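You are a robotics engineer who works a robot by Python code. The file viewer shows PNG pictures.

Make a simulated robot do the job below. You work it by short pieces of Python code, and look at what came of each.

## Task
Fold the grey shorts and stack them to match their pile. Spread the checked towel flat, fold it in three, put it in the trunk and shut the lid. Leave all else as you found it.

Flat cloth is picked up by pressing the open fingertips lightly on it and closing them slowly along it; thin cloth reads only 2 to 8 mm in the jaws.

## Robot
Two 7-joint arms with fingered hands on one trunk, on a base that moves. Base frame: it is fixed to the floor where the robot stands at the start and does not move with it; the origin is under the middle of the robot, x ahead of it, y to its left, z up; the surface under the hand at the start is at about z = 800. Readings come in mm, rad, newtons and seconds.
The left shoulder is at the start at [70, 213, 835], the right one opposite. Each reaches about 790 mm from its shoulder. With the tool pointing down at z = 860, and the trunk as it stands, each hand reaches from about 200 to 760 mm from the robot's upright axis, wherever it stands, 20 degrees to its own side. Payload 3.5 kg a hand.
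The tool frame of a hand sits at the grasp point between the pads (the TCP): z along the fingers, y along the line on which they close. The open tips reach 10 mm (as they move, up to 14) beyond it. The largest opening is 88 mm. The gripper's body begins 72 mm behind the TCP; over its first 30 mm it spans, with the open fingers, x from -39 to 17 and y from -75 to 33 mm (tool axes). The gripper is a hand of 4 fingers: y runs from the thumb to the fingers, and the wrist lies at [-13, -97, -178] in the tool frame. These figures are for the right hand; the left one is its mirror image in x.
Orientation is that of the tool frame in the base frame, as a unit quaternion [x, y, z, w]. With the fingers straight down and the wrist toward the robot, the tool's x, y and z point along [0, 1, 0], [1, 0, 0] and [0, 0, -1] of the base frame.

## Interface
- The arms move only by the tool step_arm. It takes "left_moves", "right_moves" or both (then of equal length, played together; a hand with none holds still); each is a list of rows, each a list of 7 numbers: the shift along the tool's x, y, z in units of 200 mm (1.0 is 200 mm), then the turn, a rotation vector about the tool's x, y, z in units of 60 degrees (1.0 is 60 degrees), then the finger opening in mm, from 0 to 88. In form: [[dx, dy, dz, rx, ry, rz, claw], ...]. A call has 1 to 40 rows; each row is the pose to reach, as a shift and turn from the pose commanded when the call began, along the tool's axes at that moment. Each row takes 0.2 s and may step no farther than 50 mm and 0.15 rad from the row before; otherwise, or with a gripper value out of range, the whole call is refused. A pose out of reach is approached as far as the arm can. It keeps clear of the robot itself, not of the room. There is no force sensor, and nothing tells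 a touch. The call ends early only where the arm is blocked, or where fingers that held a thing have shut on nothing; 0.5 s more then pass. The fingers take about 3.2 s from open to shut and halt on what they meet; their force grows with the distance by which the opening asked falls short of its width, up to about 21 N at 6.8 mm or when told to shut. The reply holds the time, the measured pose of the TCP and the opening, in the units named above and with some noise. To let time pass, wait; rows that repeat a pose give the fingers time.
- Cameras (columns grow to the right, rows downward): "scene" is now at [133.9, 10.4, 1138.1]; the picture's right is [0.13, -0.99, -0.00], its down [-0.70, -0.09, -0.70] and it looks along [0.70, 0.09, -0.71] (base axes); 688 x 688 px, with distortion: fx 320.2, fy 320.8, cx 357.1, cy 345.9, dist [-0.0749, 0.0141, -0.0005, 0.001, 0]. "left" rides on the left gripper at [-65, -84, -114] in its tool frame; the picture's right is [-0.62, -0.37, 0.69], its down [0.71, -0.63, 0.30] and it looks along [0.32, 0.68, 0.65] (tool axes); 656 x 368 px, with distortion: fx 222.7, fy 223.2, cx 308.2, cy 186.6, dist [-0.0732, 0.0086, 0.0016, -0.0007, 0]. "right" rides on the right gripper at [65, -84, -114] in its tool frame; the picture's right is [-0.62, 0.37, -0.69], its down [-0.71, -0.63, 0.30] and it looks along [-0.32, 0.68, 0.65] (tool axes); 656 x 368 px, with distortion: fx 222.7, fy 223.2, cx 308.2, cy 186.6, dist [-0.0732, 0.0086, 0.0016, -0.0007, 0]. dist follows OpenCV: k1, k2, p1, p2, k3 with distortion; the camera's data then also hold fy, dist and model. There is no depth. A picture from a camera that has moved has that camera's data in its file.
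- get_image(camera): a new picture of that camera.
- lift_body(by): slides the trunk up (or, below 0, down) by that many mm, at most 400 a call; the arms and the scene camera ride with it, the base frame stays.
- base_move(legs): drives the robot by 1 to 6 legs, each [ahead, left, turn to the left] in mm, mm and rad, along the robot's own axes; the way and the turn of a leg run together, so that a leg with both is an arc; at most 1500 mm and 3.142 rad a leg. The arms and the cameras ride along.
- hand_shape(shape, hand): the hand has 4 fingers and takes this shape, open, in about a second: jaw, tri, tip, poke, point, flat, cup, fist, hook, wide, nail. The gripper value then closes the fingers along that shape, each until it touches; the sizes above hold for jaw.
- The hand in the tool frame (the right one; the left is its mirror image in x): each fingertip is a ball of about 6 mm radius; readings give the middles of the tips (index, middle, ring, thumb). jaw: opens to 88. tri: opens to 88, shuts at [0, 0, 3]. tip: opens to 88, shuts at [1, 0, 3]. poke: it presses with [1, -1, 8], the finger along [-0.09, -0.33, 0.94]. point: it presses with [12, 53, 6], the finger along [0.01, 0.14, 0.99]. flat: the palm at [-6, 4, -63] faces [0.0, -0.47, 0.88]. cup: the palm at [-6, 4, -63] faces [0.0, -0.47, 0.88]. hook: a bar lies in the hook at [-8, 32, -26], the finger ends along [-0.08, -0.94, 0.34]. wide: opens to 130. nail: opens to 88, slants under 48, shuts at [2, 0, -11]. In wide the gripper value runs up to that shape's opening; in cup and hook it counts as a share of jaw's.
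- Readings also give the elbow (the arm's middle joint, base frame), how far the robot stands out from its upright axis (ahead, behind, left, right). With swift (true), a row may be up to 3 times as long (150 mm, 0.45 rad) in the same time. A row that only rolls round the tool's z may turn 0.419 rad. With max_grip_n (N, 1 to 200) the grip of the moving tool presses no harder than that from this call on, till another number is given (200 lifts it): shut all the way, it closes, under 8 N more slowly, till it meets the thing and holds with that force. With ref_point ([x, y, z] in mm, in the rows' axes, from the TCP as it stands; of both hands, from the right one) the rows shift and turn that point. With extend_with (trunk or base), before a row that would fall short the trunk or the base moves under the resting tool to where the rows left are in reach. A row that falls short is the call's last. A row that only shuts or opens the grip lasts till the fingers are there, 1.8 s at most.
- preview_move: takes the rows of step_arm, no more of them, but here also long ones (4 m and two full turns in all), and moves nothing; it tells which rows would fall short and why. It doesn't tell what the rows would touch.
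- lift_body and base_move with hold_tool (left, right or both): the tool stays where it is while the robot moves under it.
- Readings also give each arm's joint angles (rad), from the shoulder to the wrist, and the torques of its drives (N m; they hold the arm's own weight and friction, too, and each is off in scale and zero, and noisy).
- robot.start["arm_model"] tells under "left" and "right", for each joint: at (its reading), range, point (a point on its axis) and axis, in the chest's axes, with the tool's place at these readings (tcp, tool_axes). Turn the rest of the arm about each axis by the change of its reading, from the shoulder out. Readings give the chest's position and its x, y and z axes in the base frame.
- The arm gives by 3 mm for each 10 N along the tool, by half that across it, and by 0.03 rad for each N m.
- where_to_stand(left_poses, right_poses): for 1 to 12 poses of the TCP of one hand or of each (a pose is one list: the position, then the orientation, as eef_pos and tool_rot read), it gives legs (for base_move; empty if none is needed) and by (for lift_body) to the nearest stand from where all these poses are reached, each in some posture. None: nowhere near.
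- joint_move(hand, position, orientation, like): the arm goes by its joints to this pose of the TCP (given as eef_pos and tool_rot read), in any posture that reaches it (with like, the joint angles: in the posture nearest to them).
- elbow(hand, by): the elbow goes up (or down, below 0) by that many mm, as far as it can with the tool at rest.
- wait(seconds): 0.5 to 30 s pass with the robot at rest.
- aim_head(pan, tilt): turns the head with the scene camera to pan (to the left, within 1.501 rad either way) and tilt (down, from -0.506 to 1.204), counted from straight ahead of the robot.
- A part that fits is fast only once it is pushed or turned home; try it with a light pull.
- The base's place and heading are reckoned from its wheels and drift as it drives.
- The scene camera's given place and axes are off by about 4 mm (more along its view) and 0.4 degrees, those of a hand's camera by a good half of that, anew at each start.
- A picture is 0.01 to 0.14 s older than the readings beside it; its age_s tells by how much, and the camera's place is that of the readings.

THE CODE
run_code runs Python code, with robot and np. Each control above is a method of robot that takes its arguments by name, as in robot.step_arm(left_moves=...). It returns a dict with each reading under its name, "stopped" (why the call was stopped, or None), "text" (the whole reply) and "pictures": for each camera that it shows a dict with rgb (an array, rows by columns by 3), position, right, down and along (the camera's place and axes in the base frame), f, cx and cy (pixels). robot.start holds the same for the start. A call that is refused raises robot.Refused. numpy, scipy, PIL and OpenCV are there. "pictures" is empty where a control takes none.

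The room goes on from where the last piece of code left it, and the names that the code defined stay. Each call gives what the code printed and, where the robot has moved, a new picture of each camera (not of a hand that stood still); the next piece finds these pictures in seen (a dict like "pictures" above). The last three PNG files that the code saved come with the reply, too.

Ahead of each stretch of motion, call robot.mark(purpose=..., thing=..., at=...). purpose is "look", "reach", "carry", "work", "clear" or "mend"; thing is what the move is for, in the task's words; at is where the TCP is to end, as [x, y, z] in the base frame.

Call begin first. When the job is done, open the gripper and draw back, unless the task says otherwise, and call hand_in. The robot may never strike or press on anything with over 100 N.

Request:
begin()

```text
The code runs in /workdir/runs/start0.
t: 0.0
left_eef_pos: [447.7, 129.9, 995.7]
left_tool_rot: [0.708, 0.706, 0.002, 0.003]
left_opening: 87.6
left_shape: jaw
left_fingertips: [[-4.9, 49.7, 2.7], [8.9, 49.9, 2.8], [22.8, 49.8, -0.5], [-0.2, -49.8, 1.5]]
left_joint angles: [2.967, 0.291, 0.941, 1.482, 1.267, -0.735, -0.497]
left_joint torques: [7.09, 0.04, 1.7, -5.3, -0.47, 0.47, 0.04]
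left_elbow: [137.3, 275.1, 1116.9]
right_eef_pos: [479.3, -278.0, 1002.0]
right_tool_rot: [0.705, 0.71, 0.004, 0.0]
right_opening: 87.6
right_shape: jaw
right_fingertips: [[4.2, 49.4, 2.3], [-8.8, 50.3, 3.7], [-22.4, 49.9, 0.0], [0.3, -49.8, 1.1]]
right_joint angles: [2.897, 0.501, 0.82, 1.244, 1.408, -0.675, -0.997]
right_joint torques: [7.54, -5.02, 2.9, -2.92, -0.8, 0.29, -0.01]
right_elbow: [154.0, -336.0, 1092.1]
trunk travel left (down, up): [-398.0, 442.0]
robot x, y, heading: [-1.4, 0.2, -0.003]
stands out: [540.0, 260.0, 350.0, 410.0]
chest position: [1.7, -0.2, 835.2]
chest axes: [[1.0, 0.0, -0.0022], [0.0, 1.0, 0.0005], [0.0022, -0.0005, 1.0]]
head pan, tilt: [0.134, 0.787]
at 0 s; pictures: scene, right, left
```

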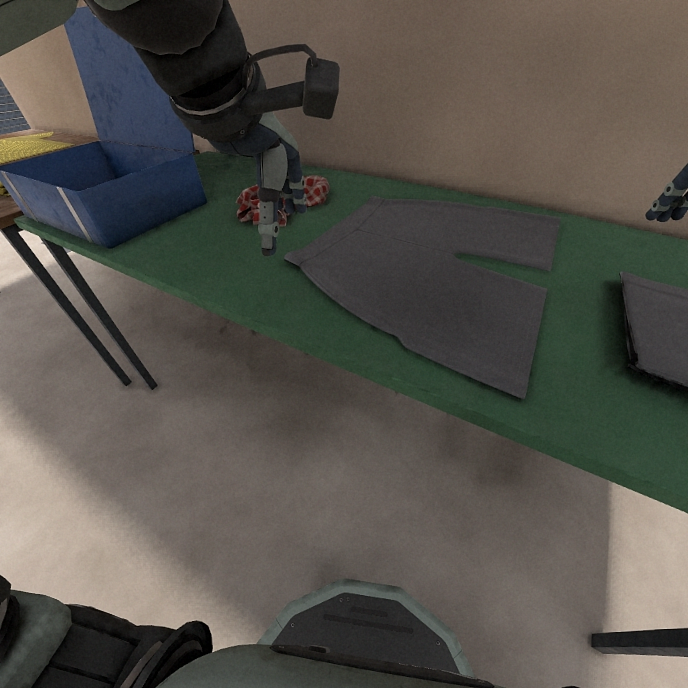

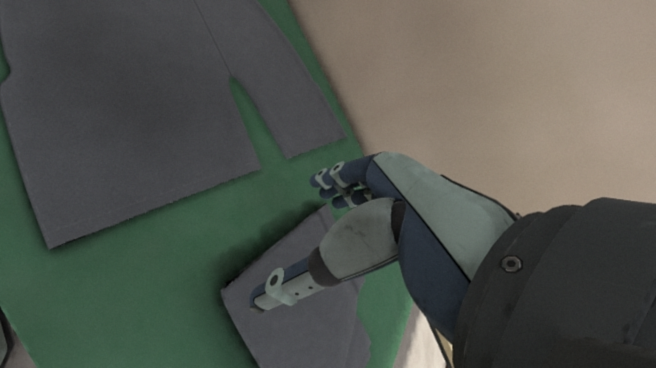

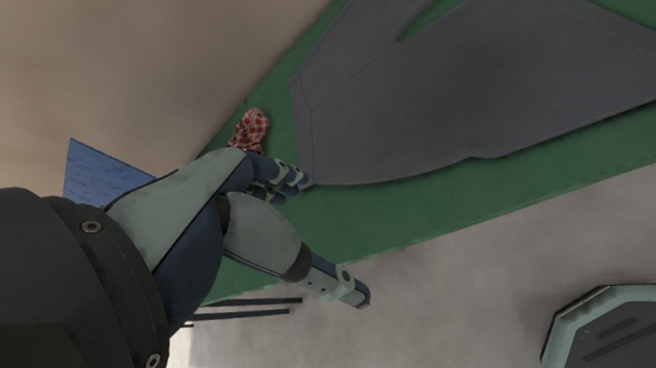

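```python
import json, os
s=robot.start
for k,v in s.items():
    if k not in('pictures','text'): print(k, v)
for c,p in s['pictures'].items():
    print(c,{k:(v if k!='rgb' else v.shape) for k,v in p.items()})
print(os.listdir('.'))
print([m for m in dir(robot) if not m.startswith('_')])
```

```text
stopped None
t 0.0
left_eef_pos [447.7, 129.9, 995.7]
left_tool_rot [0.708, 0.706, 0.002, 0.003]
left_opening 87.6
left_shape jaw
left_fingertips [[-4.9, 49.7, 2.7], [8.9, 49.9, 2.8], [22.8, 49.8, -0.5], [-0.2, -49.8, 1.5]]
left_joint angles [2.967, 0.291, 0.941, 1.482, 1.267, -0.735, -0.497]
left_joint torques [7.09, 0.04, 1.7, -5.3, -0.47, 0.47, 0.04]
left_elbow [137.3, 275.1, 1116.9]
right_eef_pos [479.3, -278.0, 1002.0]
right_tool_rot [0.705, 0.71, 0.004, 0.0]
right_opening 87.6
right_shape jaw
right_fingertips [[4.2, 49.4, 2.3], [-8.8, 50.3, 3.7], [-22.4, 49.9, 0.0], [0.3, -49.8, 1.1]]
right_joint angles [2.897, 0.501, 0.82, 1.244, 1.408, -0.675, -0.997]
right_joint torques [7.54, -5.02, 2.9, -2.92, -0.8, 0.29, -0.01]
right_elbow [154.0, -336.0, 1092.1]
trunk travel left (down, up) [-398.0, 442.0]
robot x, y, heading [-1.4, 0.2, -0.003]
stands out [540.0, 260.0, 350.0, 410.0]
chest position [1.7, -0.2, 835.2]
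chest axes [[1.0, 0.0, -0.0022], [0.0, 1.0, 0.0005], [0.0022, -0.0005, 1.0]]
head pan, tilt [0.134, 0.787]
arm_model {'left': {'at': [2.96706, 0.2913, 0.94003, 1.48196, 1.26746, -0.73409, -0.49759], 'range': [[-1.15192, 2.96706], [-0.40143, 2.56563], [-2.56563, 2.56563], [0.03491, 2.51327], [-1.46608, 1.46608], [-2.00713, 2.00713], [-3.00197, 3.00197]], 'point': [[68.1, 145.8, 0.2], [68.1, 213.3, 0.2], [82.7, 238.8, 83.7], [134.6, 275.8, 282.3], [278.0, 121.0, 355.9], [344.6, 143.9, 339.4], [378.2, 143.7, 295.8]], 'axis': [[0.0, -1.0, 0.0005], [-0.9852, 0.0001, 0.1715], [-0.1643, -0.2877, -0.9435], [0.7665, 0.5648, -0.3057], [0.1086, 0.3551, 0.9285], [0.3751, -0.8796, 0.2926], [-0.6107, 0.0029, 0.7918]], 'slides': [False, False, False, False, False, False, False], 'tcp': [443.4, 130.8, 162.6], 'tool_axes': [[0.0032, 1.0, -0.0012], [0.9999, -0.0032, 0.0112], [0.0112, -0.0013, -0.9999]]}, 'right': {'at': [2.89742, 0.50039, 0.81943, 1.24425, 1.40813, -0.67492, -0.99693], 'range': [[-1.15192, 2.96706], [-0.40143, 2.56563], [-2.56563, 2.56563], [0.03491, 2.51327], [-1.46608, 1.46608], [-2.00713, 2.00713], [-3.00197, 3.00197]], 'point': [[68.1, -145.0, 0.4], [68.1, -212.5, 0.4], [86.8, -254.9, 75.9], [151.8, -335.4, 257.0], [322.2, -253.9, 376.3], [376.4, -291.4, 346.3], [409.9, -290.9, 302.7]], 'axis': [[0.0, -1.0, 0.0005], [0.9709, -0.0001, -0.2395], [0.2102, -0.4793, 0.8521], [-0.6311, 0.5991, 0.4927], [0.0405, 0.6597, -0.7504], [-0.6622, -0.5446, -0.5146], [0.6095, 0.008, -0.7928]], 'slides': [False, False, False, False, False, False, False], 'tcp': [474.9, -277.2, 169.5], 'tool_axes': [[-0.0066, 1.0, 0.005], [0.9999, 0.0065, 0.0096], [0.0096, 0.0051, -0.9999]]}}
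scene {'position': array([ 133.9,   10.4, 1138.1]), 'right': array([ 1.337e-01, -9.910e-01, -8.000e-04]), 'down': array([-0.7035, -0.0944, -0.7044]), 'along': array([ 0.698 ,  0.0948, -0.7098]), 'f': 320.2, 'cx': 357.1, 'cy': 345.9, 'fy': 320.8, 'dist': array([-0.0749,  0.0141, -0.0005,  0.001 ,  0.    ]), 'model': 'radial', 'age_s': 0.126, 'rgb': (688, 688, 3)}
right {'position': array([ 395.7, -215.5, 1115.5]), 'right': array([ 0.3684, -0.6226,  0.6903]), 'down': array([-0.6238, -0.7162, -0.313 ]), 'along': array([ 0.6893, -0.3153, -0.6522]), 'f': 222.7, 'cx': 308.2, 'cy': 186.6, 'fy': 223.2, 'dist': array([-0.0732,  0.0086,  0.0016, -0.0007,  0.    ]), 'model': 'radial', 'age_s': 0.118, 'rgb': (368, 656, 3)}
left {'position': array([ 363.3,   64.5, 1109.6]), 'right': array([-0.3655, -0.6182, -0.6959]), 'down': array([-0.6255,  0.7168, -0.3083]), 'along': array([ 0.6894,  0.3227, -0.6486]), 'f': 222.7, 'cx': 308.2, 'cy': 186.6, 'fy': 223.2, 'dist': array([-0.0732,  0.0086,  0.0016, -0.0007,  0.    ]), 'model': 'radial', 'age_s': 0.107, 'rgb': (368, 656, 3)}
['now.json', '.link', '.new', '.mark', '.shown', 'printed.txt', 'pics']
['Refused', 'start']
at 0 s; pictures: none, as the robot has not moved
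```

```python
import cv2, numpy as np
from PIL import Image
from scipy.spatial.transform import Rotation as Rot, Slerp
np.set_printoptions(precision=1,suppress=True)
def Kd(p): return np.array([[p['f'],0,p['cx']],[0,p.get('fy',p['f']),p['cy']],[0,0,1.]]), np.array(p['dist'],float)
def RC(p): return np.array([p['right'],p['down'],p['along']],float)
def ray(p,u,v):
    K,d=Kd(p)
    n=cv2.undistortPointsIter(np.array([[[u,v]]],float),K,d,None,None,(cv2.TERM_CRITERIA_COUNT|cv2.TERM_CRITERIA_EPS,100,1e-9))[0,0]
    r=RC(p).T@np.array([n[0],n[1],1.]); return r/np.linalg.norm(r)
def onz(p,u,v,z):
    r=ray(p,u,v); o=np.array(p['position'],float); return o+r*(z-o[2])/r[2]
def proj(p,P):
    P=np.atleast_2d(np.array(P,float)); c=(P-np.array(p['position']))@RC(p).T
    K,d=Kd(p); x=c[:,0]/c[:,2]; y=c[:,1]/c[:,2]; r2=x*x+y*y
    k=1+d[0]*r2+d[1]*r2*r2+d[4]*r2**3
    xd=x*k+2*d[2]*x*y+d[3]*(r2+2*x*x); yd=y*k+d[2]*(r2+2*y*y)+2*d[3]*x*y
    uv=np.stack([K[0,0]*xd+K[0,2],K[1,1]*yd+K[1,2]],1)
    uv[(c[:,2]<1)|(r2>4.5)]=-1e4
    return uv
def tri(obs):
    A=np.zeros((3,3));b=np.zeros(3)
    for p,u,v in obs:
        r=ray(p,u,v);M=np.eye(3)-np.outer(r,r);A+=M;b+=M@np.array(p['position'])
    X=np.linalg.solve(A,b)
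    return X,[float(np.round(np.linalg.norm(np.cross(X-np.array(p['position']),ray(p,u,v))),1)) for p,u,v in obs]
def crop(p,box,s=3,name='crop.png',gain=1.0,grid=True):
    im=(p['rgb'] if isinstance(p,dict) else p)
    x0,y0,x1,y1=box
    c=im[y0:y1,x0:x1].astype(np.float32)*gain
    c=cv2.resize(np.clip(c,0,255).astype(np.uint8),None,fx=s,fy=s,interpolation=cv2.INTER_CUBIC)
    c=np.ascontiguousarray(c)
    if grid:
        st=20 if s>=4 else 50
        for x in range((x0//st+1)*st,x1,st):
            X=int((x-x0+.5)*s);cv2.line(c,(X,0),(X,8),(255,255,0),1);cv2.putText(c,str(x),(X-12,20),0,0.4,(255,255,0),1)
        for y in range((y0//st+1)*st,y1,st):
            Y=int((y-y0+.5)*s);cv2.line(c,(0,Y),(8,Y),(255,255,0),1);cv2.putText(c,str(y),(10,Y+4),0,0.4,(255,255,0),1)
    Image.fromarray(c).save(name)
def ortho(p,z,xr,yr,s=1.0,name='ortho.png',gain=1.0,step=100,marks=None):
    # top view: up = +x, left = +y
    xs=np.arange(xr[1],xr[0],-1/s); ys=np.arange(yr[1],yr[0],-1/s)
    X,Y=np.meshgrid(xs,ys,indexing='ij')
    uv=proj(p,np.stack([X.ravel(),Y.ravel(),np.full(X.size,z)],1)).astype(np.float32)
    im=cv2.remap(p['rgb'],uv[:,0].reshape(X.shape),uv[:,1].reshape(X.shape),cv2.INTER_CUBIC)
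    im=np.clip(im.astype(np.float32)*gain,0,255).astype(np.uint8)
    raw=im.copy()
    if step:
        ov=im.copy()
        for x in range(int(np.ceil(xr[0]/step))*step,int(xr[1]),step):
            r=int(round((xr[1]-x)*s));cv2.line(ov,(0,r),(im.shape[1],r),(255,255,0),1);cv2.putText(im,str(x),(2,r-2),0,0.4,(255,255,0),1)
        for y in range(int(np.ceil(yr[0]/step))*step,int(yr[1]),step):
            c=int(round((yr[1]-y)*s));cv2.line(ov,(c,0),(c,im.shape[0]),(255,255,0),1);cv2.putText(im,str(y),(c+2,12),0,0.4,(255,255,0),1)
        im=cv2.addWeighted(im,0.8,ov,0.2,0)
    if marks is not None:
        for m in marks: cv2.circle(im,(int(round((yr[1]-m[1])*s)),int(round((xr[1]-m[0])*s))),3,(255,0,255),-1)
    if name: Image.fromarray(im).save(name)
    return raw
P0=robot.start['pictures']
robot.mark(purpose='look',thing='pile of shorts',at=[479,-278,1002])
r=robot.aim_head(pan=-0.55,tilt=0.75)
print(r['text']); print(r['pictures'].keys())
```

```text
t: 1.5
left_eef_pos: [447.8, 129.6, 995.8]
left_tool_rot: [0.708, 0.706, 0.002, 0.002]
left_opening: 87.6
left_shape: jaw
left_fingertips: [[-4.9, 49.7, 2.7], [8.9, 49.9, 2.8], [22.8, 49.8, -0.5], [-0.2, -49.8, 1.5]]
left_joint angles: [2.967, 0.29, 0.939, 1.48, 1.267, -0.737, -0.499]
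left_joint torques: [6.98, 0.21, 1.7, -5.05, -0.46, 0.53, 0.04]
left_elbow: [137.3, 275.1, 1116.9]
right_eef_pos: [479.3, -277.7, 1002.2]
right_tool_rot: [0.705, 0.71, 0.004, -0.001]
right_opening: 87.6
right_shape: jaw
right_fingertips: [[4.2, 49.4, 2.3], [-8.8, 50.3, 3.7], [-22.4, 49.9, 0.0], [0.3, -49.8, 1.1]]
right_joint angles: [2.897, 0.497, 0.819, 1.241, 1.408, -0.677, -0.998]
right_joint torques: [7.49, -4.86, 3.3, -2.89, -0.83, 0.3, 0.01]
right_elbow: [153.9, -335.1, 1092.0]
trunk travel left (down, up): [-398.0, 442.0]
robot x, y, heading: [-1.4, 0.2, -0.003]
stands out: [540.0, 260.0, 350.0, 410.0]
chest position: [1.7, -0.2, 835.2]
chest axes: [[1.0, 0.0, -0.0022], [0.0, 1.0, 0.0005], [0.0022, -0.0005, 1.0]]
head pan, tilt: [-0.55, 0.75]
dict_keys([])
at 1 s; pictures: scene
```

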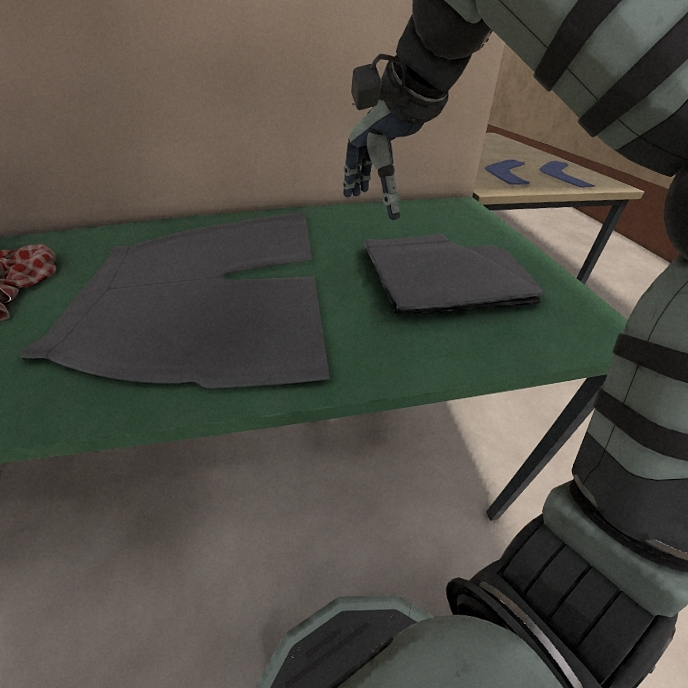

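```python
P1=seen['scene']
print({k:v for k,v in P1.items() if k!='rgb'})
crop(P1,(340,200,580,340),5,'c1.png',gain=1.8)
ortho(P1,800,(150,1000),(-800,500),0.9,'o1.png',gain=1.6)
ortho(P0['scene'],800,(150,1300),(-500,1200),0.7,'o2.png',gain=1.6)
print('corner near', tri([(P0['scene'],525,398),(P0['right'],49,249),(P1,330,379)]))
print('crotch', tri([(P0['scene'],454,254),(P0['right'],231,77),(P0['left'],397,42),(P1,224,273)]))
print('waist near', tri([(P0['scene'],284,259),(P1,21,356)]))
print('far hem', tri([(P0['scene'],560,217),(P0['right'],346,137),(P1,306,214)]))
print('hem', tri([(P0['scene'],546,289),(P0['right'],261,169),(P1,315,277)]))
print('pile', tri([(P0['scene'],620,272),(P0['right'],325,206),(P1,364,241)]))
print('pile', tri([(P0['scene'],636,366),(P0['right'],221,290),(P1,398,307)]))
```

```text
{'position': array([ 123.9,  -44.4, 1141.1]), 'right': array([-0.5, -0.9,  0. ]), 'down': array([-0.6,  0.4, -0.7]), 'along': array([ 0.6, -0.4, -0.7]), 'f': 320.2, 'cx': 357.1, 'cy': 345.9, 'fy': 320.8, 'dist': array([-0.1,  0. , -0. ,  0. ,  0. ]), 'model': 'radial', 'age_s': 0.113}
corner near (array([ 397.1, -167.4,  803.7]), [4.2, 4.0, 3.2])
crotch (array([ 753. , -108.1,  810.4]), [4.0, 3.4, 2.7, 3.0])
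waist near (array([653.1, 221.1, 826.4]), [0.5, 0.5])
far hem (array([ 957.6, -384.6,  817.2]), [3.4, 6.4, 8.9])
hem (array([ 660.2, -269.9,  799.9]), [2.7, 4.9, 3.7])
pile (array([ 700.5, -413.8,  825.4]), [1.6, 2.6, 2.8])
pile (array([ 459.9, -329.9,  821.5]), [3.7, 4.7, 1.2])
at 1 s; pictures: c1.png, o1.png, o2.png
```

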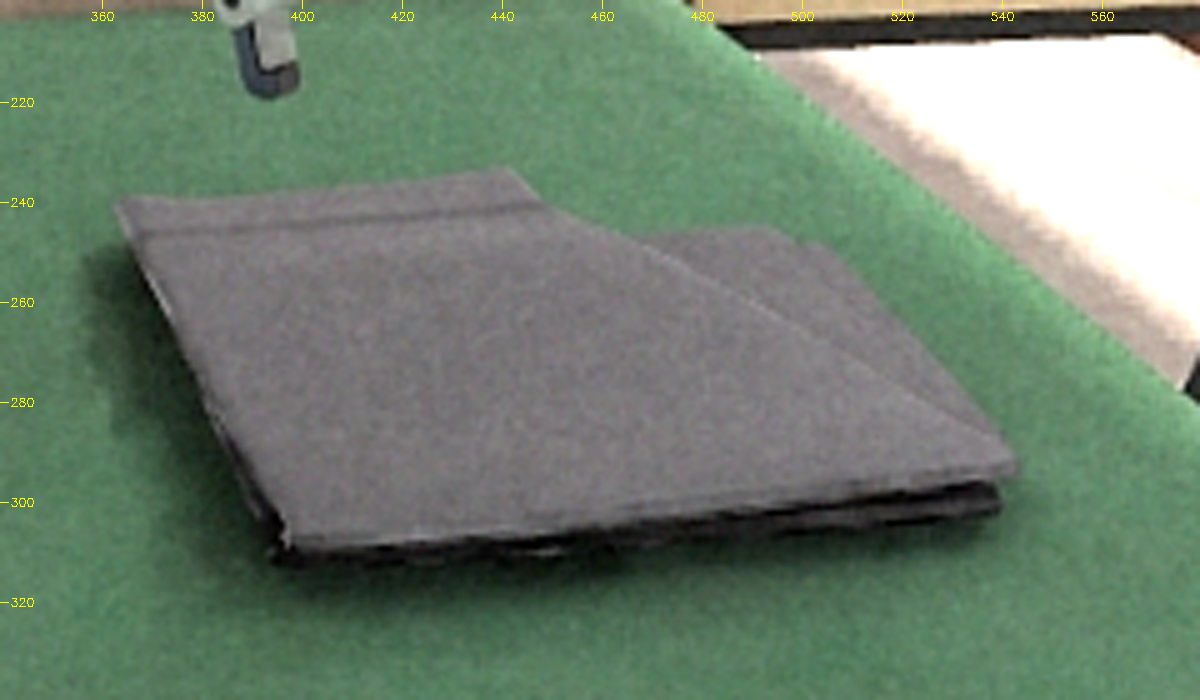

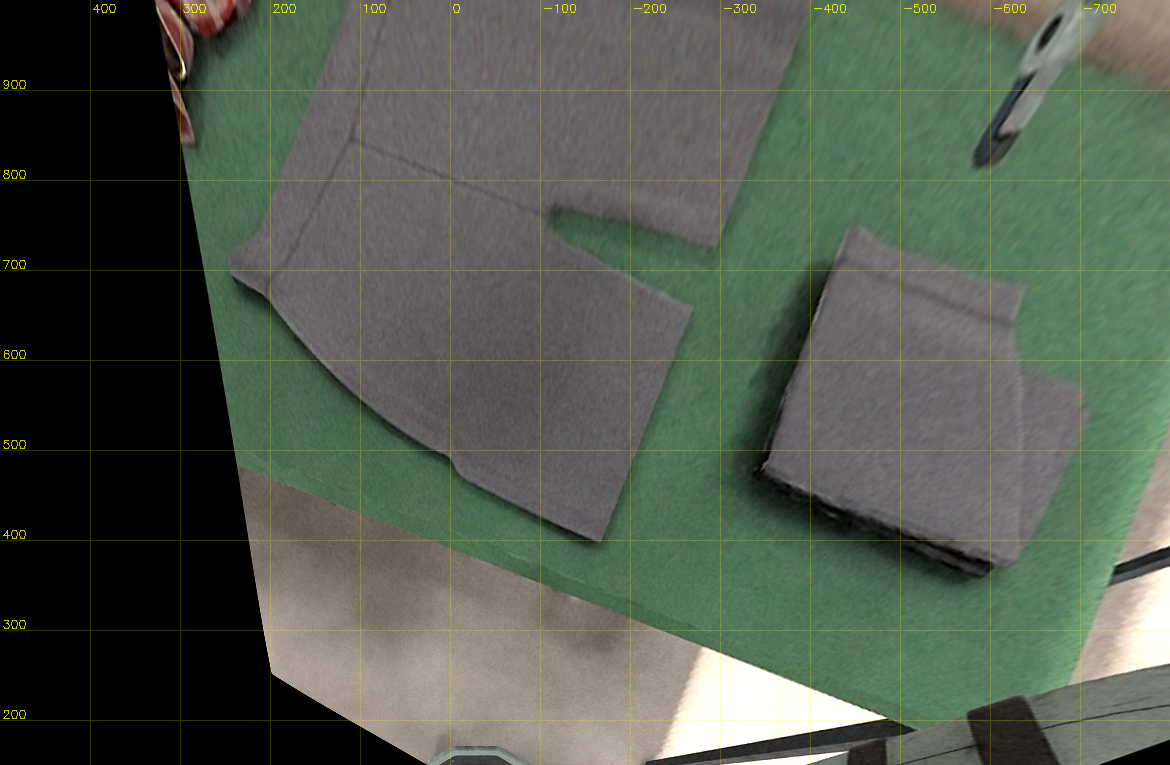

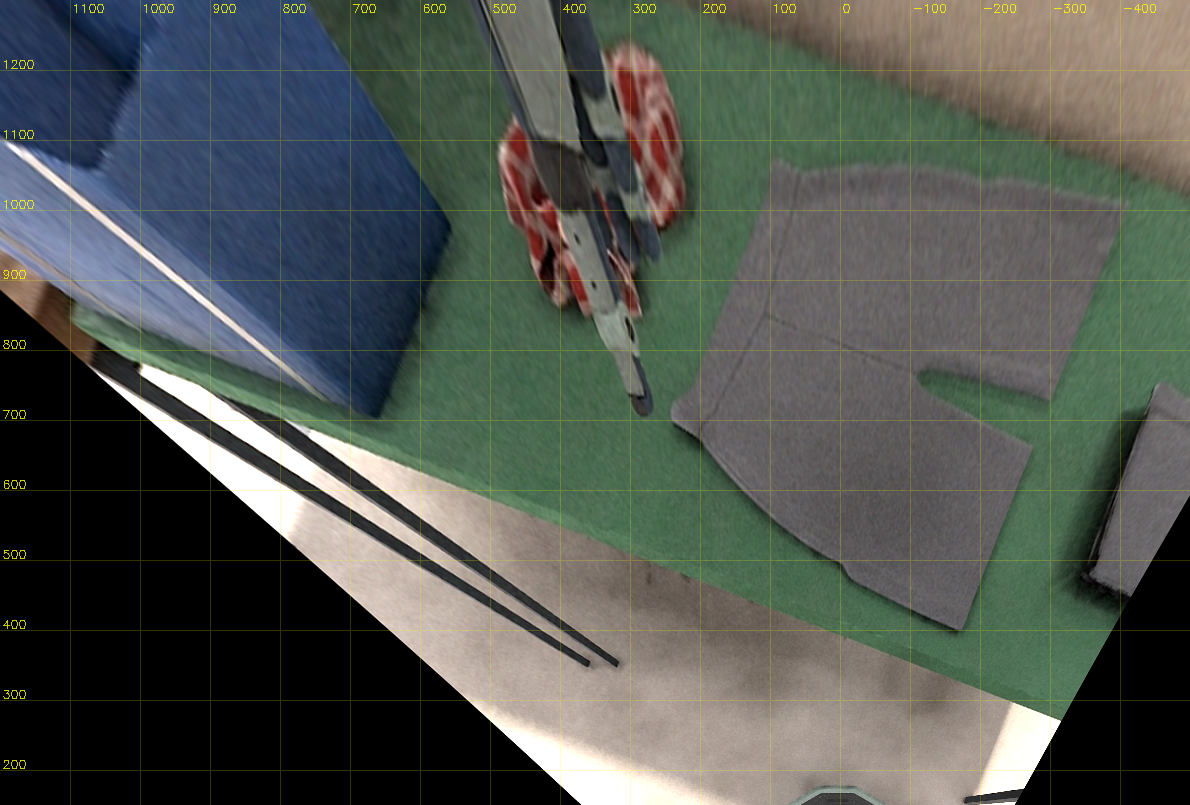

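```python
np.set_printoptions(precision=2,suppress=True)
S0=P0['scene']
crop(S0,(180,280,688,560),2.4,'c1.png',gain=2.0)
crop(S0,(270,180,580,410),4,'c2.png',gain=2.0)
crop(P0['right'],(0,0,440,368),3,'c3.png',gain=2.0)
for uv in [(345,580),(300,645),(350,648),(260,645),(470,675)]:
    print(uv,[onz(S0,*uv,z) for z in (950,800,300)])
for uv in [(455,615),(400,630),(520,630),(345,597)]:
    print(uv,[onz(P1,*uv,z) for z in (950,800,300)])
print(tri([(S0,345,580),(P0['left'],600,286)]))
```

```text
(345, 580) [array([157.76,  19.86, 950.  ]), array([176.79,  27.41, 800.  ]), array([240.23,  52.56, 300.  ])]
(300, 645) [array([130.12,  35.8 , 950.  ]), array([127.1 ,  56.05, 800.  ]), array([117.04, 123.56, 300.  ])]
(350, 648) [array([132.28,  13.64, 950.  ]), array([130.99,  16.23, 800.  ]), array([126.68,  24.85, 300.  ])]
(260, 645) [array([127.35,  53.47, 950.  ]), array([122.12,  87.81, 800.  ]), array([104.7 , 202.28, 300.  ])]
(470, 675) [array([129.68, -38.37, 950.  ]), array([126.32, -77.26, 800.  ]), array([ 115.1 , -206.91,  300.  ])]
(455, 615) [array([114.55, -93.15, 950.  ]), array([ 107.21, -131.42,  800.  ]), array([  82.73, -258.98,  300.  ])]
(400, 630) [array([123.97, -67.7 , 950.  ]), array([124.03, -85.98, 800.  ]), array([ 124.21, -146.94,  300.  ])]
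(520, 630) [array([  93.6 , -114.69,  950.  ]), array([  69.81, -169.86,  800.  ]), array([  -9.47, -353.76,  300.  ])]
(345, 597) [array([148.48, -52.59, 950.  ]), array([167.78, -59.01, 800.  ]), array([232.1 , -80.43, 300.  ])]
(array([261.41,   8.65, 389.96]), [51.1, 51.1])
at 1 s; pictures: c1.png, c2.png, c3.png
```

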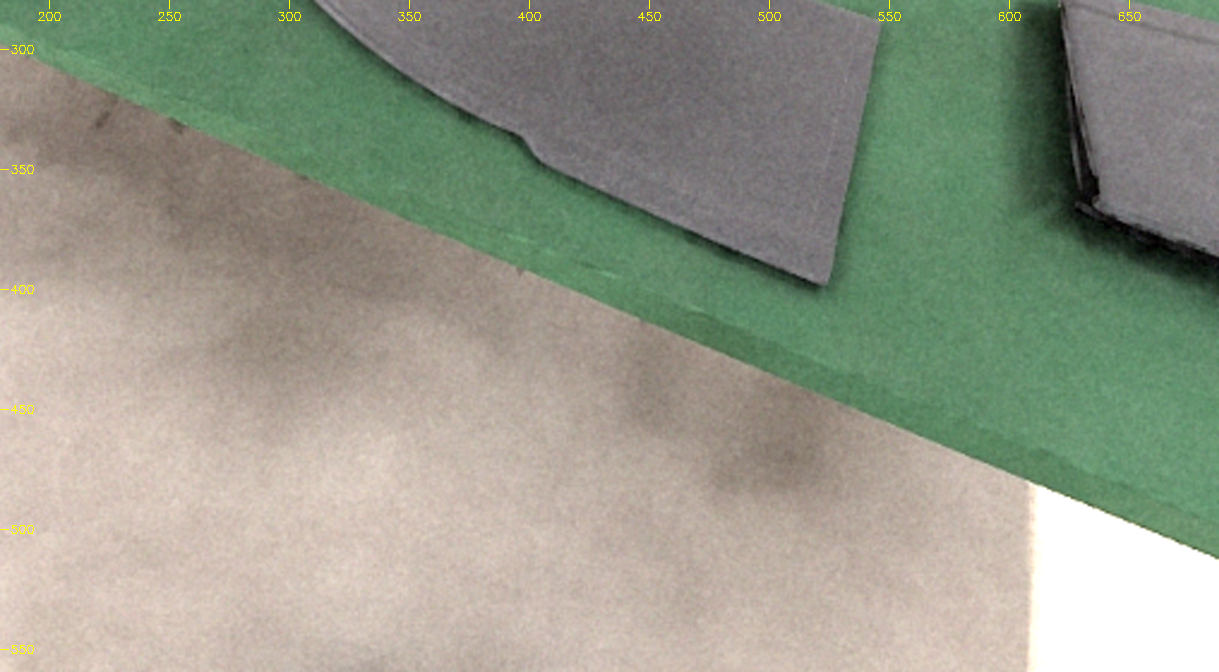

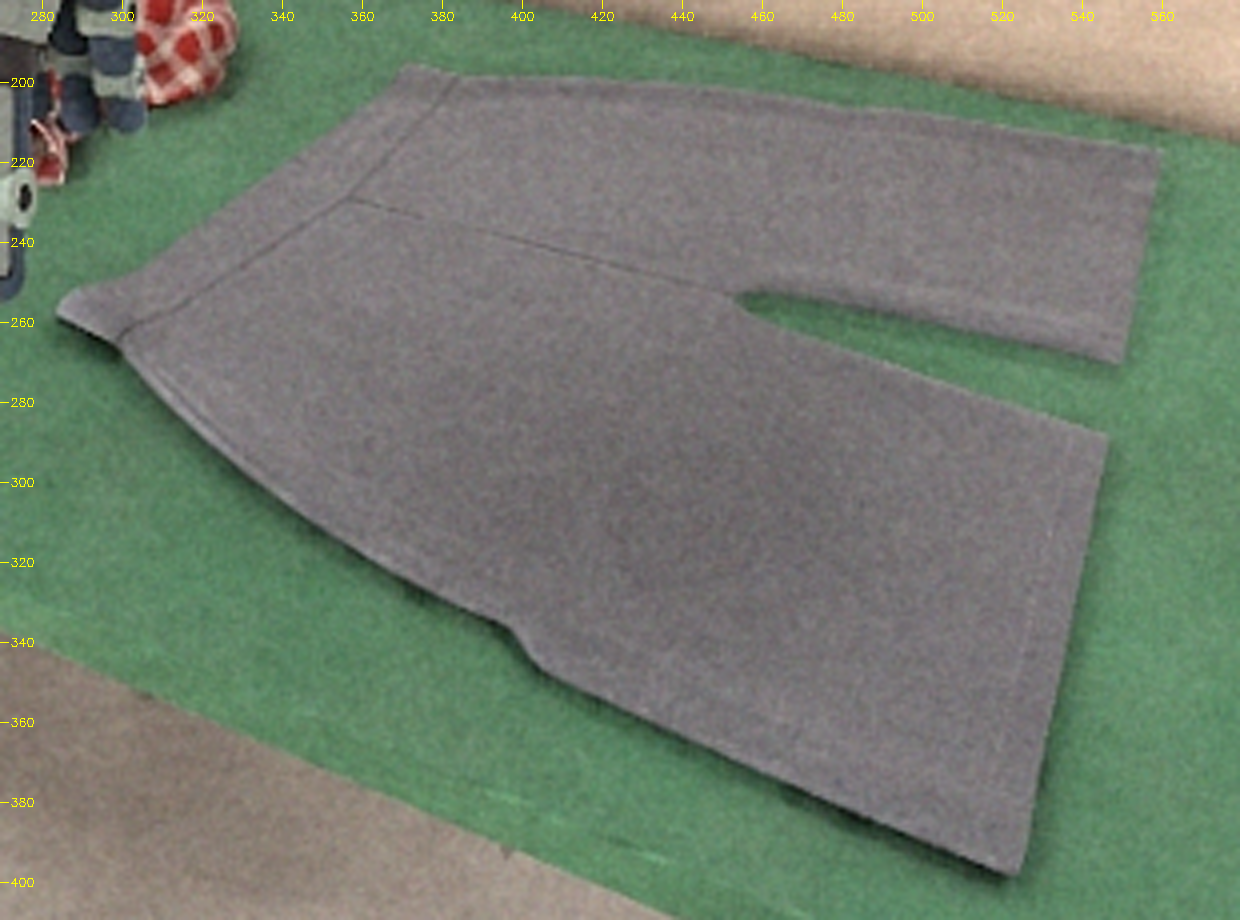

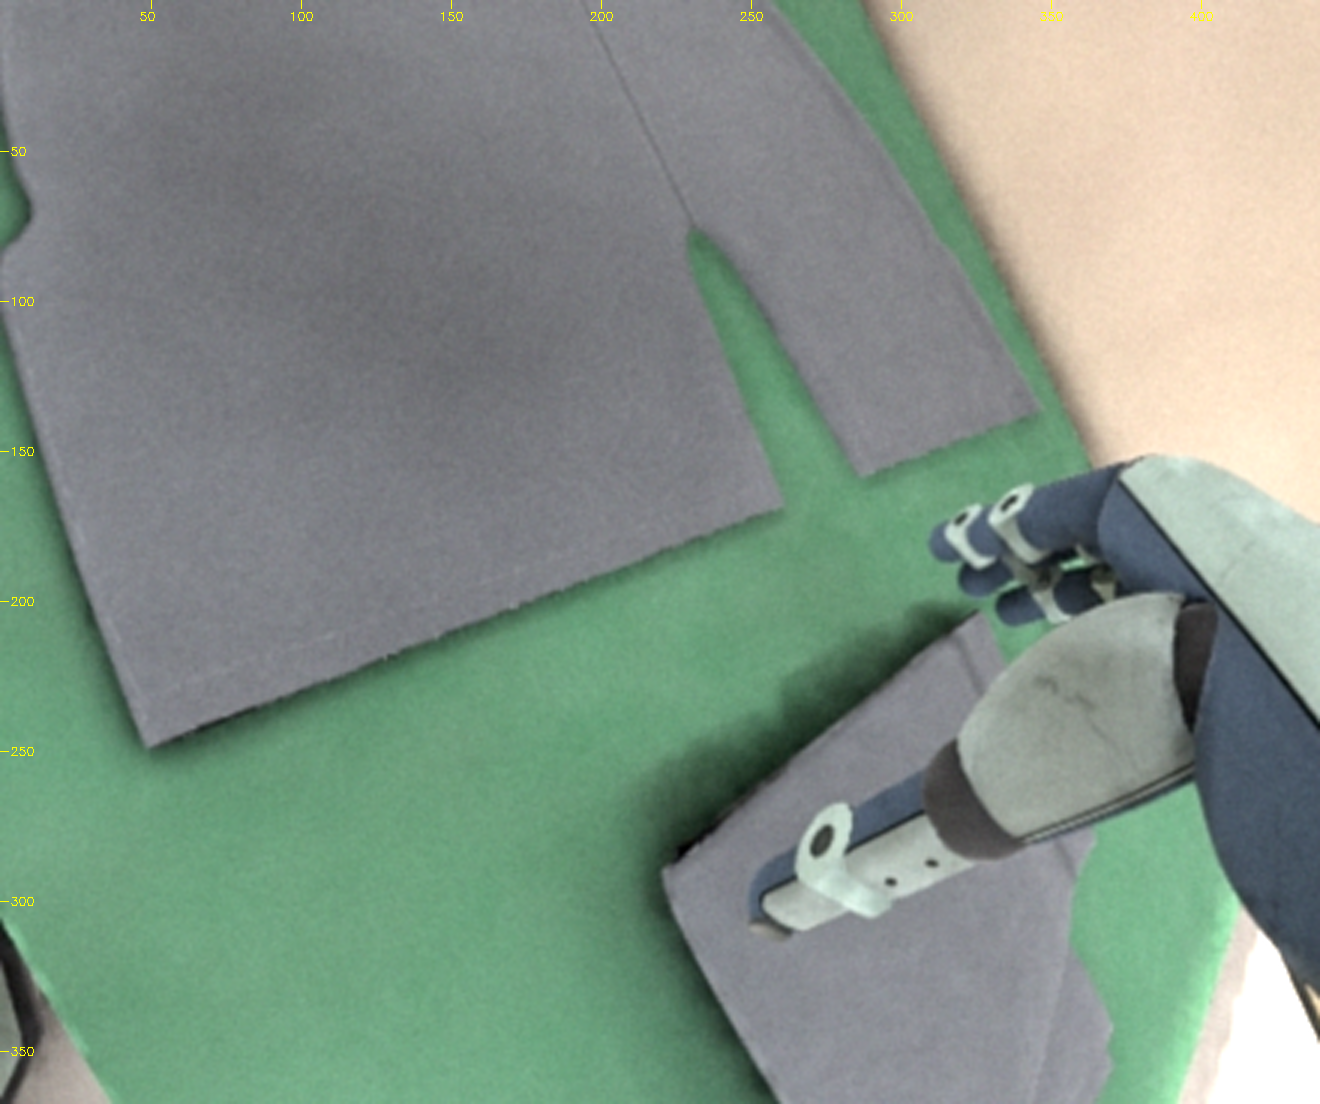

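```python
E=np.array([onz(S0,*uv,800) for uv in [(222,304),(400,378),(472,408),(680,492)]]);print(E)
k=np.polyfit(E[:,1],E[:,0],1);print(k,np.degrees(np.arctan(k[0])))
TH=-np.arctan(k[0])
U=np.array([np.cos(TH),np.sin(TH),0]);W=np.array([-np.sin(TH),np.cos(TH),0]);O=U*(k[1]*np.cos(TH))
def toT(P): P=np.array(P,float); return np.array([(P-O)@U,(P-O)@W,P[2]])
def toB(T): return O+U*T[0]+W*T[1]+np.array([0,0,T[2]])
print('O',O,'TH',TH)
for n,uv in dict(wn=(283.5,258),wf=(371,195.5),wc=(357,229),crotch=(454,254),hn=(524.5,398),hni=(546.5,288),hfi=(550,270),hf=(560,217),wall=(500,200)).items():
    print(n,toT(onz(S0,*uv,805)))
for n,uv in dict(a=(362,240),b=(441,233),c=(397,308),d=(543,293),e=(494,245),f=(448,240)).items():
    print(n,toT(onz(P1,*uv,823)))
AM=robot.start['arm_model']
def fk(h,q,full=False):
    m=AM[h];R=np.eye(3);t=np.zeros(3);pts=[];axs=[]
    for i in range(7):
        p=np.array(m['point'][i]);a=np.array(m['axis'][i]);a=a/np.linalg.norm(a)
        pts.append(R@p+t);axs.append(R@a)
        Ri=Rot.from_rotvec(a*(q[i]-m['at'][i])).as_matrix()
        t=R@(p-Ri@p)+t;R=R@Ri
    P=R@np.array(m['tcp'])+t;Rt=R@Rot.from_matrix(np.array(m['tool_axes']).T).as_matrix()
    return (P,Rt,np.array(pts),np.array(axs)) if full else (P,Rt)
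from scipy.optimize import least_squares
def ik(h,P,Rt,q0,mar=0.03):
    rg=np.array(AM[h]['range']);lo=rg[:,0]+mar;hi=rg[:,1]-mar;q0=np.clip(q0,lo+1e-4,hi-1e-4)
    def f(q):
        p,r=fk(h,q);return np.r_[p-P,Rot.from_matrix(r@Rt.T).as_rotvec()*300,(q-q0)*0.3]
    s=least_squares(f,q0,bounds=(lo,hi),max_nfev=60);e=f(s.x)
    return s.x,np.linalg.norm(e[:3]),np.linalg.norm(e[3:6])/300
RD=np.array([[0,1,0],[1,0,0],[0,0,-1.]]).T
def Rtool(yaw=0,pitch=0,roll=0):
    # yaw about vertical (deg), pitch: fingers lean ahead (about tool x), roll: fingers lean to the left (about tool y)
    return Rot.from_euler('z',yaw,degrees=True).as_matrix()@Rot.from_euler('y',-pitch,degrees=True).as_matrix()@Rot.from_euler('x',roll,degrees=True).as_matrix()@RD
for h in('left','right'):
    print(h,fk(h,np.array(AM[h]['at']),True)[2])
    print(fk(h,np.zeros(7),True)[2],fk(h,np.zeros(7))[0])
```

```text
[[ 536.66  302.4   800.  ]
 [ 413.47  -10.25  800.  ]
 [ 376.53 -102.57  800.  ]
 [ 292.39 -319.4   800.  ]]
[  0.39 417.52] 21.462645480128508
O [ 361.62 -142.17    0.  ] TH -0.3745938298165217
wn [167.97 474.08 805.  ]
wf [561.2  476.63 805.  ]
wc [355.14 406.79 805.  ]
crotch [353.67 174.79 805.  ]
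hn [ 43.06 -13.76 805.  ]
hni [321.35 -11.84 805.  ]
hfi [392.36 -11.66 805.  ]
hf [688.43 -11.18 805.  ]
wall [719.66 150.06 805.  ]
a [ 421.16 -127.67  823.  ]
b [ 428.79 -320.41  823.  ]
c [ 156.58 -137.06  823.  ]
d [ 156.84 -413.05  823.  ]
e [ 350.71 -417.3   823.  ]
f [ 389.91 -322.29  823.  ]
left [[ 68.1 145.8   0.2]
 [ 68.1 213.3   0.2]
 [ 82.7 238.8  83.7]
 [134.6 275.8 282.3]
 [278.  121.  355.9]
 [344.6 143.9 339.4]
 [378.2 143.7 295.8]]
[[  68.1   145.8     0.2 ]
 [  68.11  213.3     0.13]
 [  68.24  213.29  -88.39]
 [  39.71  213.17 -295.  ]
 [  69.11  213.05 -516.54]
 [  69.3   213.   -588.88]
 [  69.38  212.95 -643.92]] [  39.97  200.36 -789.31]
right [[  68.1 -145.     0.4]
 [  68.1 -212.5    0.4]
 [  86.8 -254.9   75.9]
 [ 151.8 -335.4  257. ]
 [ 322.2 -253.9  376.3]
 [ 376.4 -291.4  346.3]
 [ 409.9 -290.9  302.7]]
[[  68.1  -145.      0.4 ]
 [  68.09 -212.5     0.47]
 [  68.22 -212.47  -88.12]
 [  39.81 -212.59 -294.75]
 [  69.19 -212.63 -516.22]
 [  69.39 -212.64 -588.63]
 [  69.46 -212.65 -643.62]] [  40.17 -200.12 -789.01]
at 1 s; pictures: none, as the robot has not moved
```

```python
def RT(yaw=0,pitch=0,roll=0): return Rtool(yaw+np.degrees(TH),pitch,roll)
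def quat(R): return Rot.from_matrix(R).as_quat().tolist()
def test(h,T,Rt,stand,zc,q0):
    c=toB([stand[0],stand[1],zc]);Rc=Rot.from_euler('z',TH+np.radians(stand[2])).as_matrix()
    q,e,er=ik(h,Rc.T@(toB(T)-c),Rc.T@Rt,np.array(q0))
    el=toT(Rc@fk(h,q,True)[2][3]+c)
    return q,round(e,1),round(er,3),el
for zc in (985,1050,1100):
  for st in [(-165,213,14),(-165,213,17)]:
    print(zc,st)
    print('  R',test('right',[645,15,810],RT(0),st,zc,AM['right']['at']))
    print('  L',test('left',[522,452,810],RT(0),st,zc,AM['left']['at']))
r=robot.where_to_stand(left_poses=[toB([522,452,812]).tolist()+quat(RT())],right_poses=[toB([645,15,812]).tolist()+quat(RT())])
print(r['text'])
```

```text
985 (-165, 213, 14)
  R (array([ 1.67,  0.28, -0.  ,  0.2 ,  0.  , -0.82, -0.05]), np.float64(3.1), np.float64(0.006), array([248.84,  12.95, 986.39]))
  L (array([ 1.83, -0.11,  0.57,  0.52,  0.51, -0.56, -0.6 ]), np.float64(0.0), np.float64(0.0), array([ 140.78,  458.61, 1035.97]))
985 (-165, 213, 17)
  R (array([ 1.74,  0.35,  0.3 ,  0.31,  0.38, -0.72, -0.47]), np.float64(0.0), np.float64(0.0), array([ 257.94,   22.78, 1006.84]))
  L (array([ 1.75, -0.23,  0.32,  0.33,  0.28, -0.74, -0.37]), np.float64(0.0), np.float64(0.0), array([ 133.23,  446.36, 1008.43]))
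1050 (-165, 213, 14)
  R (array([ 1.56,  0.28,  0.03,  0.2 ,  0.  , -0.71, -0.05]), np.float64(5.7), np.float64(0.01), array([ 247.16,   13.02, 1018.89]))
  L (array([ 1.69, -0.12,  0.56,  0.48,  0.45, -0.48, -0.61]), np.float64(0.0), np.float64(0.0), array([ 144.96,  458.4 , 1061.89]))
1050 (-165, 213, 17)
  R (array([ 1.6 ,  0.35,  0.26,  0.26,  0.24, -0.67, -0.35]), np.float64(0.0), np.float64(0.0), array([ 257.99,   21.65, 1030.19]))
  L (array([ 1.59, -0.25,  0.15,  0.24,  0.12, -0.69, -0.2 ]), np.float64(0.0), np.float64(0.0), array([ 133.13,  447.61, 1026.28]))
1100 (-165, 213, 14)
  R (array([ 1.47,  0.28,  0.06,  0.2 ,  0.  , -0.62, -0.05]), np.float64(11.6), np.float64(0.02), array([ 243.46,   13.2 , 1044.16]))
  L (array([ 1.55, -0.16,  0.41,  0.35,  0.31, -0.51, -0.48]), np.float64(0.0), np.float64(0.0), array([ 143.95,  449.37, 1067.84]))
1100 (-165, 213, 17)
  R (array([ 1.47,  0.35,  0.08,  0.2 ,  0.  , -0.63, -0.07]), np.float64(4.2), np.float64(0.007), array([ 253.08,   16.21, 1044.11]))
  L (array([ 1.47, -0.24,  0.02,  0.2 ,  0.  , -0.63, -0.07]), np.float64(5.3), np.float64(0.009), array([ 128.61,  450.5 , 1044.03]))
legs: [[450.0, 150.0, 0.0]]
by: 200.0
at 1 s; pictures: scene
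```

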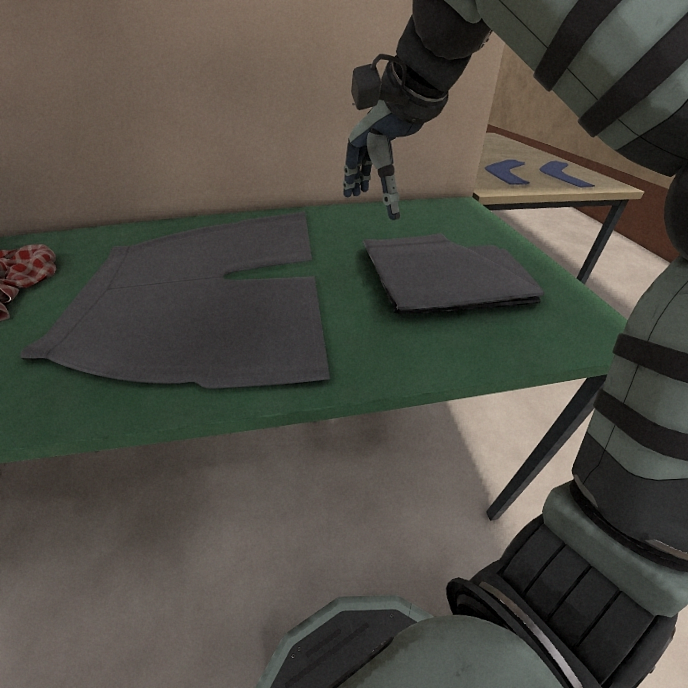

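```python
ST={}
def upd(r):
    for k,v in r.items():
        if k not in('pictures','text'): ST[k]=v
    if r.get('stopped'): print('STOPPED:',r['stopped'])
    return r
upd(robot.start)
def pose(h): return np.array(ST[h+'_eef_pos'],float),Rot.from_quat(ST[h+'_tool_rot']).as_matrix()
def base(): return np.array(ST['robot x, y, heading'],float)
def show():
    b=base();print('t',ST['t'],'base T',toT([b[0],b[1],0])[:2],'yaw',round(np.degrees(b[2]-TH),1),'chest z',ST['chest position'][2])
    for h in('left','right'):
        print(' ',h,toT(ST[h+'_eef_pos']),'open',ST[h+'_opening'],'elbow',toT(ST[h+'_elbow']),'q',np.array(ST[h+'_joint angles']))
def leg_to(u,w,yaw):
    b=base();d=toB([u,w,0])[:2]-b[:2];dth=TH+np.radians(yaw)-b[2]
    c,s=np.cos(b[2]),np.sin(b[2]);dl=np.array([c*d[0]+s*d[1],-s*d[0]+c*d[1]])
    if abs(dth)>1e-4:
        V=np.array([[np.sin(dth),-(1-np.cos(dth))],[1-np.cos(dth),np.sin(dth)]])/dth
        dl=np.linalg.solve(V,dl)
    return [float(dl[0]),float(dl[1]),float(dth)]
robot.mark(purpose='reach',thing='grey shorts',at=toB([645,15,812]).tolist())
r=upd(robot.lift_body(by=180,hold_tool='both'));show()
P2=robot.get_image(camera='scene')['pictures']['scene']
l=leg_to(-215,213,17);print(l)
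r=upd(robot.base_move(legs=[l]));show()
r=upd(robot.aim_head(pan=-0.3,tilt=0.85))
print(r['text'])
```

```text
t 4.7 base T [-389.94   -0.33] yaw 21.3 chest z 1014.7
  left [-19.09 285.17 994.7 ] open 87.6 elbow [-337.05  383.33 1255.9 ] q [ 2.74  0.52  1.    2.13  1.09 -0.23 -0.04]
  right [ 159.6   -83.52 1001.3 ] open 87.6 elbow [ -80.19 -341.87 1192.9 ] q [ 2.76  0.91  0.87  1.96  1.2  -0.21 -0.59]
[235.2862500763705, 144.18498903459755, -0.07488785697748562]
t 7.1 base T [-215.13  210.13] yaw 17.2 chest z 1014.7
  left [175.19 466.63 995.3 ] open 87.6 elbow [-134.96  587.54 1257.  ] q [ 2.75  0.52  1.    2.12  1.09 -0.23 -0.04]
  right [ 326.08   86.38 1001.6 ] open 87.6 elbow [  67.45 -153.59 1193.  ] q [ 2.76  0.9   0.87  1.96  1.2  -0.21 -0.59]
t: 8.3
left_eef_pos: [694.9, 227.6, 995.8]
left_tool_rot: [0.734, 0.679, 0.002, 0.003]
left_opening: 87.6
left_shape: jaw
left_fingertips: [[-4.9, 49.7, 2.7], [8.9, 49.9, 2.8], [22.8, 49.8, -0.5], [-0.2, -49.8, 1.5]]
left_joint angles: [2.747, 0.518, 1.004, 2.126, 1.091, -0.234, -0.037]
left_joint torques: [8.45, -1.41, 3.46, -4.57, -0.08, 0.56, 0.08]
left_elbow: [451.2, 455.1, 1256.9]
right_eef_pos: [695.8, -181.3, 1001.8]
right_tool_rot: [0.732, 0.681, 0.004, -0.002]
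right_opening: 87.6
right_shape: jaw
right_fingertips: [[4.2, 49.4, 2.3], [-8.8, 50.3, 3.7], [-22.4, 49.9, 0.0], [0.3, -49.8, 1.1]]
right_joint angles: [2.758, 0.904, 0.873, 1.957, 1.203, -0.206, -0.593]
right_joint torques: [7.55, -7.15, 5.34, -2.51, -0.63, 0.47, 0.0]
right_elbow: [368.2, -309.8, 1193.0]
trunk travel left (down, up): [-578.0, 262.0]
robot x, y, heading: [238.4, 132.3, -0.075]
stands out: [540.0, 260.0, 410.0, 510.0]
chest position: [241.2, 131.5, 1014.7]
chest axes: [[0.9971, -0.0756, -0.0024], [0.0756, 0.9971, 0.0006], [0.0023, -0.0008, 1.0]]
head pan, tilt: [-0.302, 0.848]
at 8 s; pictures: scene, right, left
```

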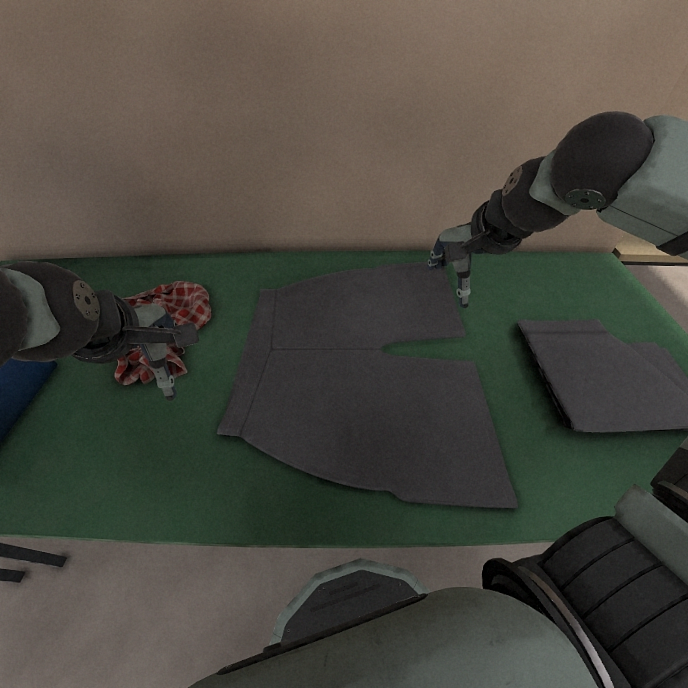

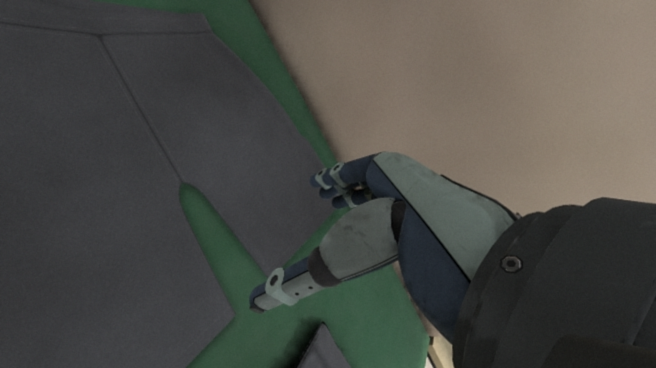

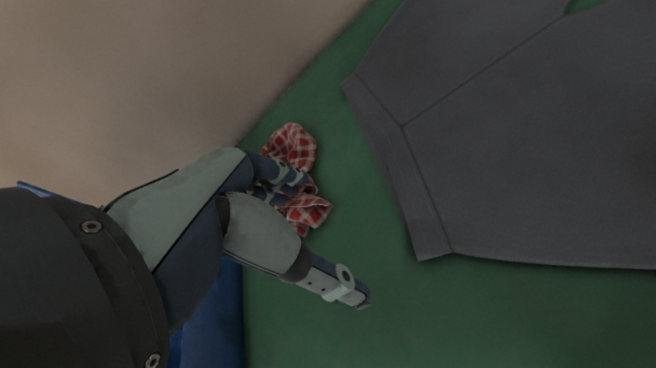

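```python
def orthoT(p,z,ur,wr,s=1.0,name='ortho.png',gain=1.6,step=50,marks=None,lines=None):
    us=np.arange(ur[1],ur[0],-1/s); ws=np.arange(wr[1],wr[0],-1/s)
    A,B=np.meshgrid(us,ws,indexing='ij')
    P=O[None]+A.reshape(-1,1)*U+B.reshape(-1,1)*W;P[:,2]=z
    uv=proj(p,P).astype(np.float32)
    im=cv2.remap(p['rgb'],uv[:,0].reshape(A.shape),uv[:,1].reshape(A.shape),cv2.INTER_CUBIC)
    raw=im.copy()
    im=np.clip(im.astype(np.float32)*gain,0,255).astype(np.uint8)
    if step:
        ov=im.copy()
        for x in range(int(np.ceil(ur[0]/step))*step,int(ur[1]),step):
            r=int(round((ur[1]-x)*s));cv2.line(ov,(0,r),(im.shape[1],r),(255,255,0),1)
        for y in range(int(np.ceil(wr[0]/step))*step,int(wr[1]),step):
            c=int(round((wr[1]-y)*s));cv2.line(ov,(c,0),(c,im.shape[0]),(255,255,0),1)
        im=cv2.addWeighted(im,0.85,ov,0.15,0)
        for x in range(int(np.ceil(ur[0]/step))*step,int(ur[1]),step):
            cv2.putText(im,str(x),(2,int(round((ur[1]-x)*s))+4),0,0.4,(255,255,0),1)
        for y in range(int(np.ceil(wr[0]/step))*step,int(wr[1]),step):
            cv2.putText(im,str(y),(int(round((wr[1]-y)*s))-12,12),0,0.4,(255,255,0),1)
    f=lambda m:(int(round((wr[1]-m[1])*s)),int(round((ur[1]-m[0])*s)))
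    if marks is not None:
        for m in marks: cv2.circle(im,f(m),3,(255,0,255),-1)
    if lines is not None:
        for L in lines: cv2.polylines(im,[np.array([f(m) for m in L],np.int32)],True,(0,255,255),1)
    if name: Image.fromarray(im).save(name)
    return raw
P3=dict(seen)
S3=P3['scene'];print(toT(S3['position']))
orthoT(S3,803,(-150,780),(-480,820),1.0,'o1.png',gain=2)
crop(P2,(330,250,600,420),4.5,'c1.png',gain=2)
crop(S3,(490,290,688,460),6,'c2.png',gain=2)
def T3(obs):
    X,e=tri(obs);return toT(X),e
print('wc',T3([(S3,272,348.5),(P3['right'],100.5,35.5),(P3['left'],402,126),(S0,357,229),(P0['left'],310,111)]))
print('wc',T3([(S3,272,348.5),(P3['right'],100.5,35.5),(P3['left'],402,126)]))
print('crotch',T3([(S3,382,348.5),(P3['right'],183,181),(P3['left'],564,14)]))
print('wf',T3([(S3,260,289.5),(P3['right'],206,14),(P3['left'],340,85)]))
print('wn',T3([(S3,217,433),(P3['left'],418,261),(S0,283.5,258)]))
print('hn',T3([(S3,517,508),(S0,524.5,398),(P1,330,379),(P0['right'],49,249)]))
print('hni',T3([(S3,475,363),(S0,546.5,288),(P3['right'],234,317),(P0['right'],261,169)]))
for uv in [(350,546),(460,546),(460,587),(420,597),(490,560)]: print(uv,toT(onz(S3,*uv,800)),toT(onz(S3,*uv,1050)))
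```

```text
[ -84.49  224.96 1312.7 ]
wc (array([357.5 , 404.85, 810.28]), [6.7, 2.5, 3.9, 6.0, 6.2])
wc (array([357.06, 403.8 , 810.83]), [6.5, 2.9, 3.8])
crotch (array([358.71, 176.79, 807.25]), [7.9, 5.2, 3.4])
wf (array([547.61, 464.2 , 818.23]), [8.9, 5.8, 3.1])
wn (array([165.51, 469.54, 805.34]), [4.6, 4.0, 2.6])
hn (array([ 39.5 , -11.08, 806.82]), [3.9, 2.5, 3.3, 5.8])
hni (array([318.16, -10.4 , 807.55]), [7.5, 1.2, 4.7, 4.5])
(350, 546) [ -7.77 234.79 800.  ] [ -45.18  230.   1050.  ]
(460, 546) [ -9.86  79.91 800.  ] [ -46.25  150.64 1050.  ]
(460, 587) [-58.53  89.15 800.  ] [ -71.19  155.37 1050.  ]
(420, 597) [-68.34 143.44 800.  ] [ -76.22  183.19 1050.  ]
(490, 560) [-28.41  41.41 800.  ] [ -55.76  130.91 1050.  ]
at 8 s; pictures: o1.png, c1.png, c2.png
```

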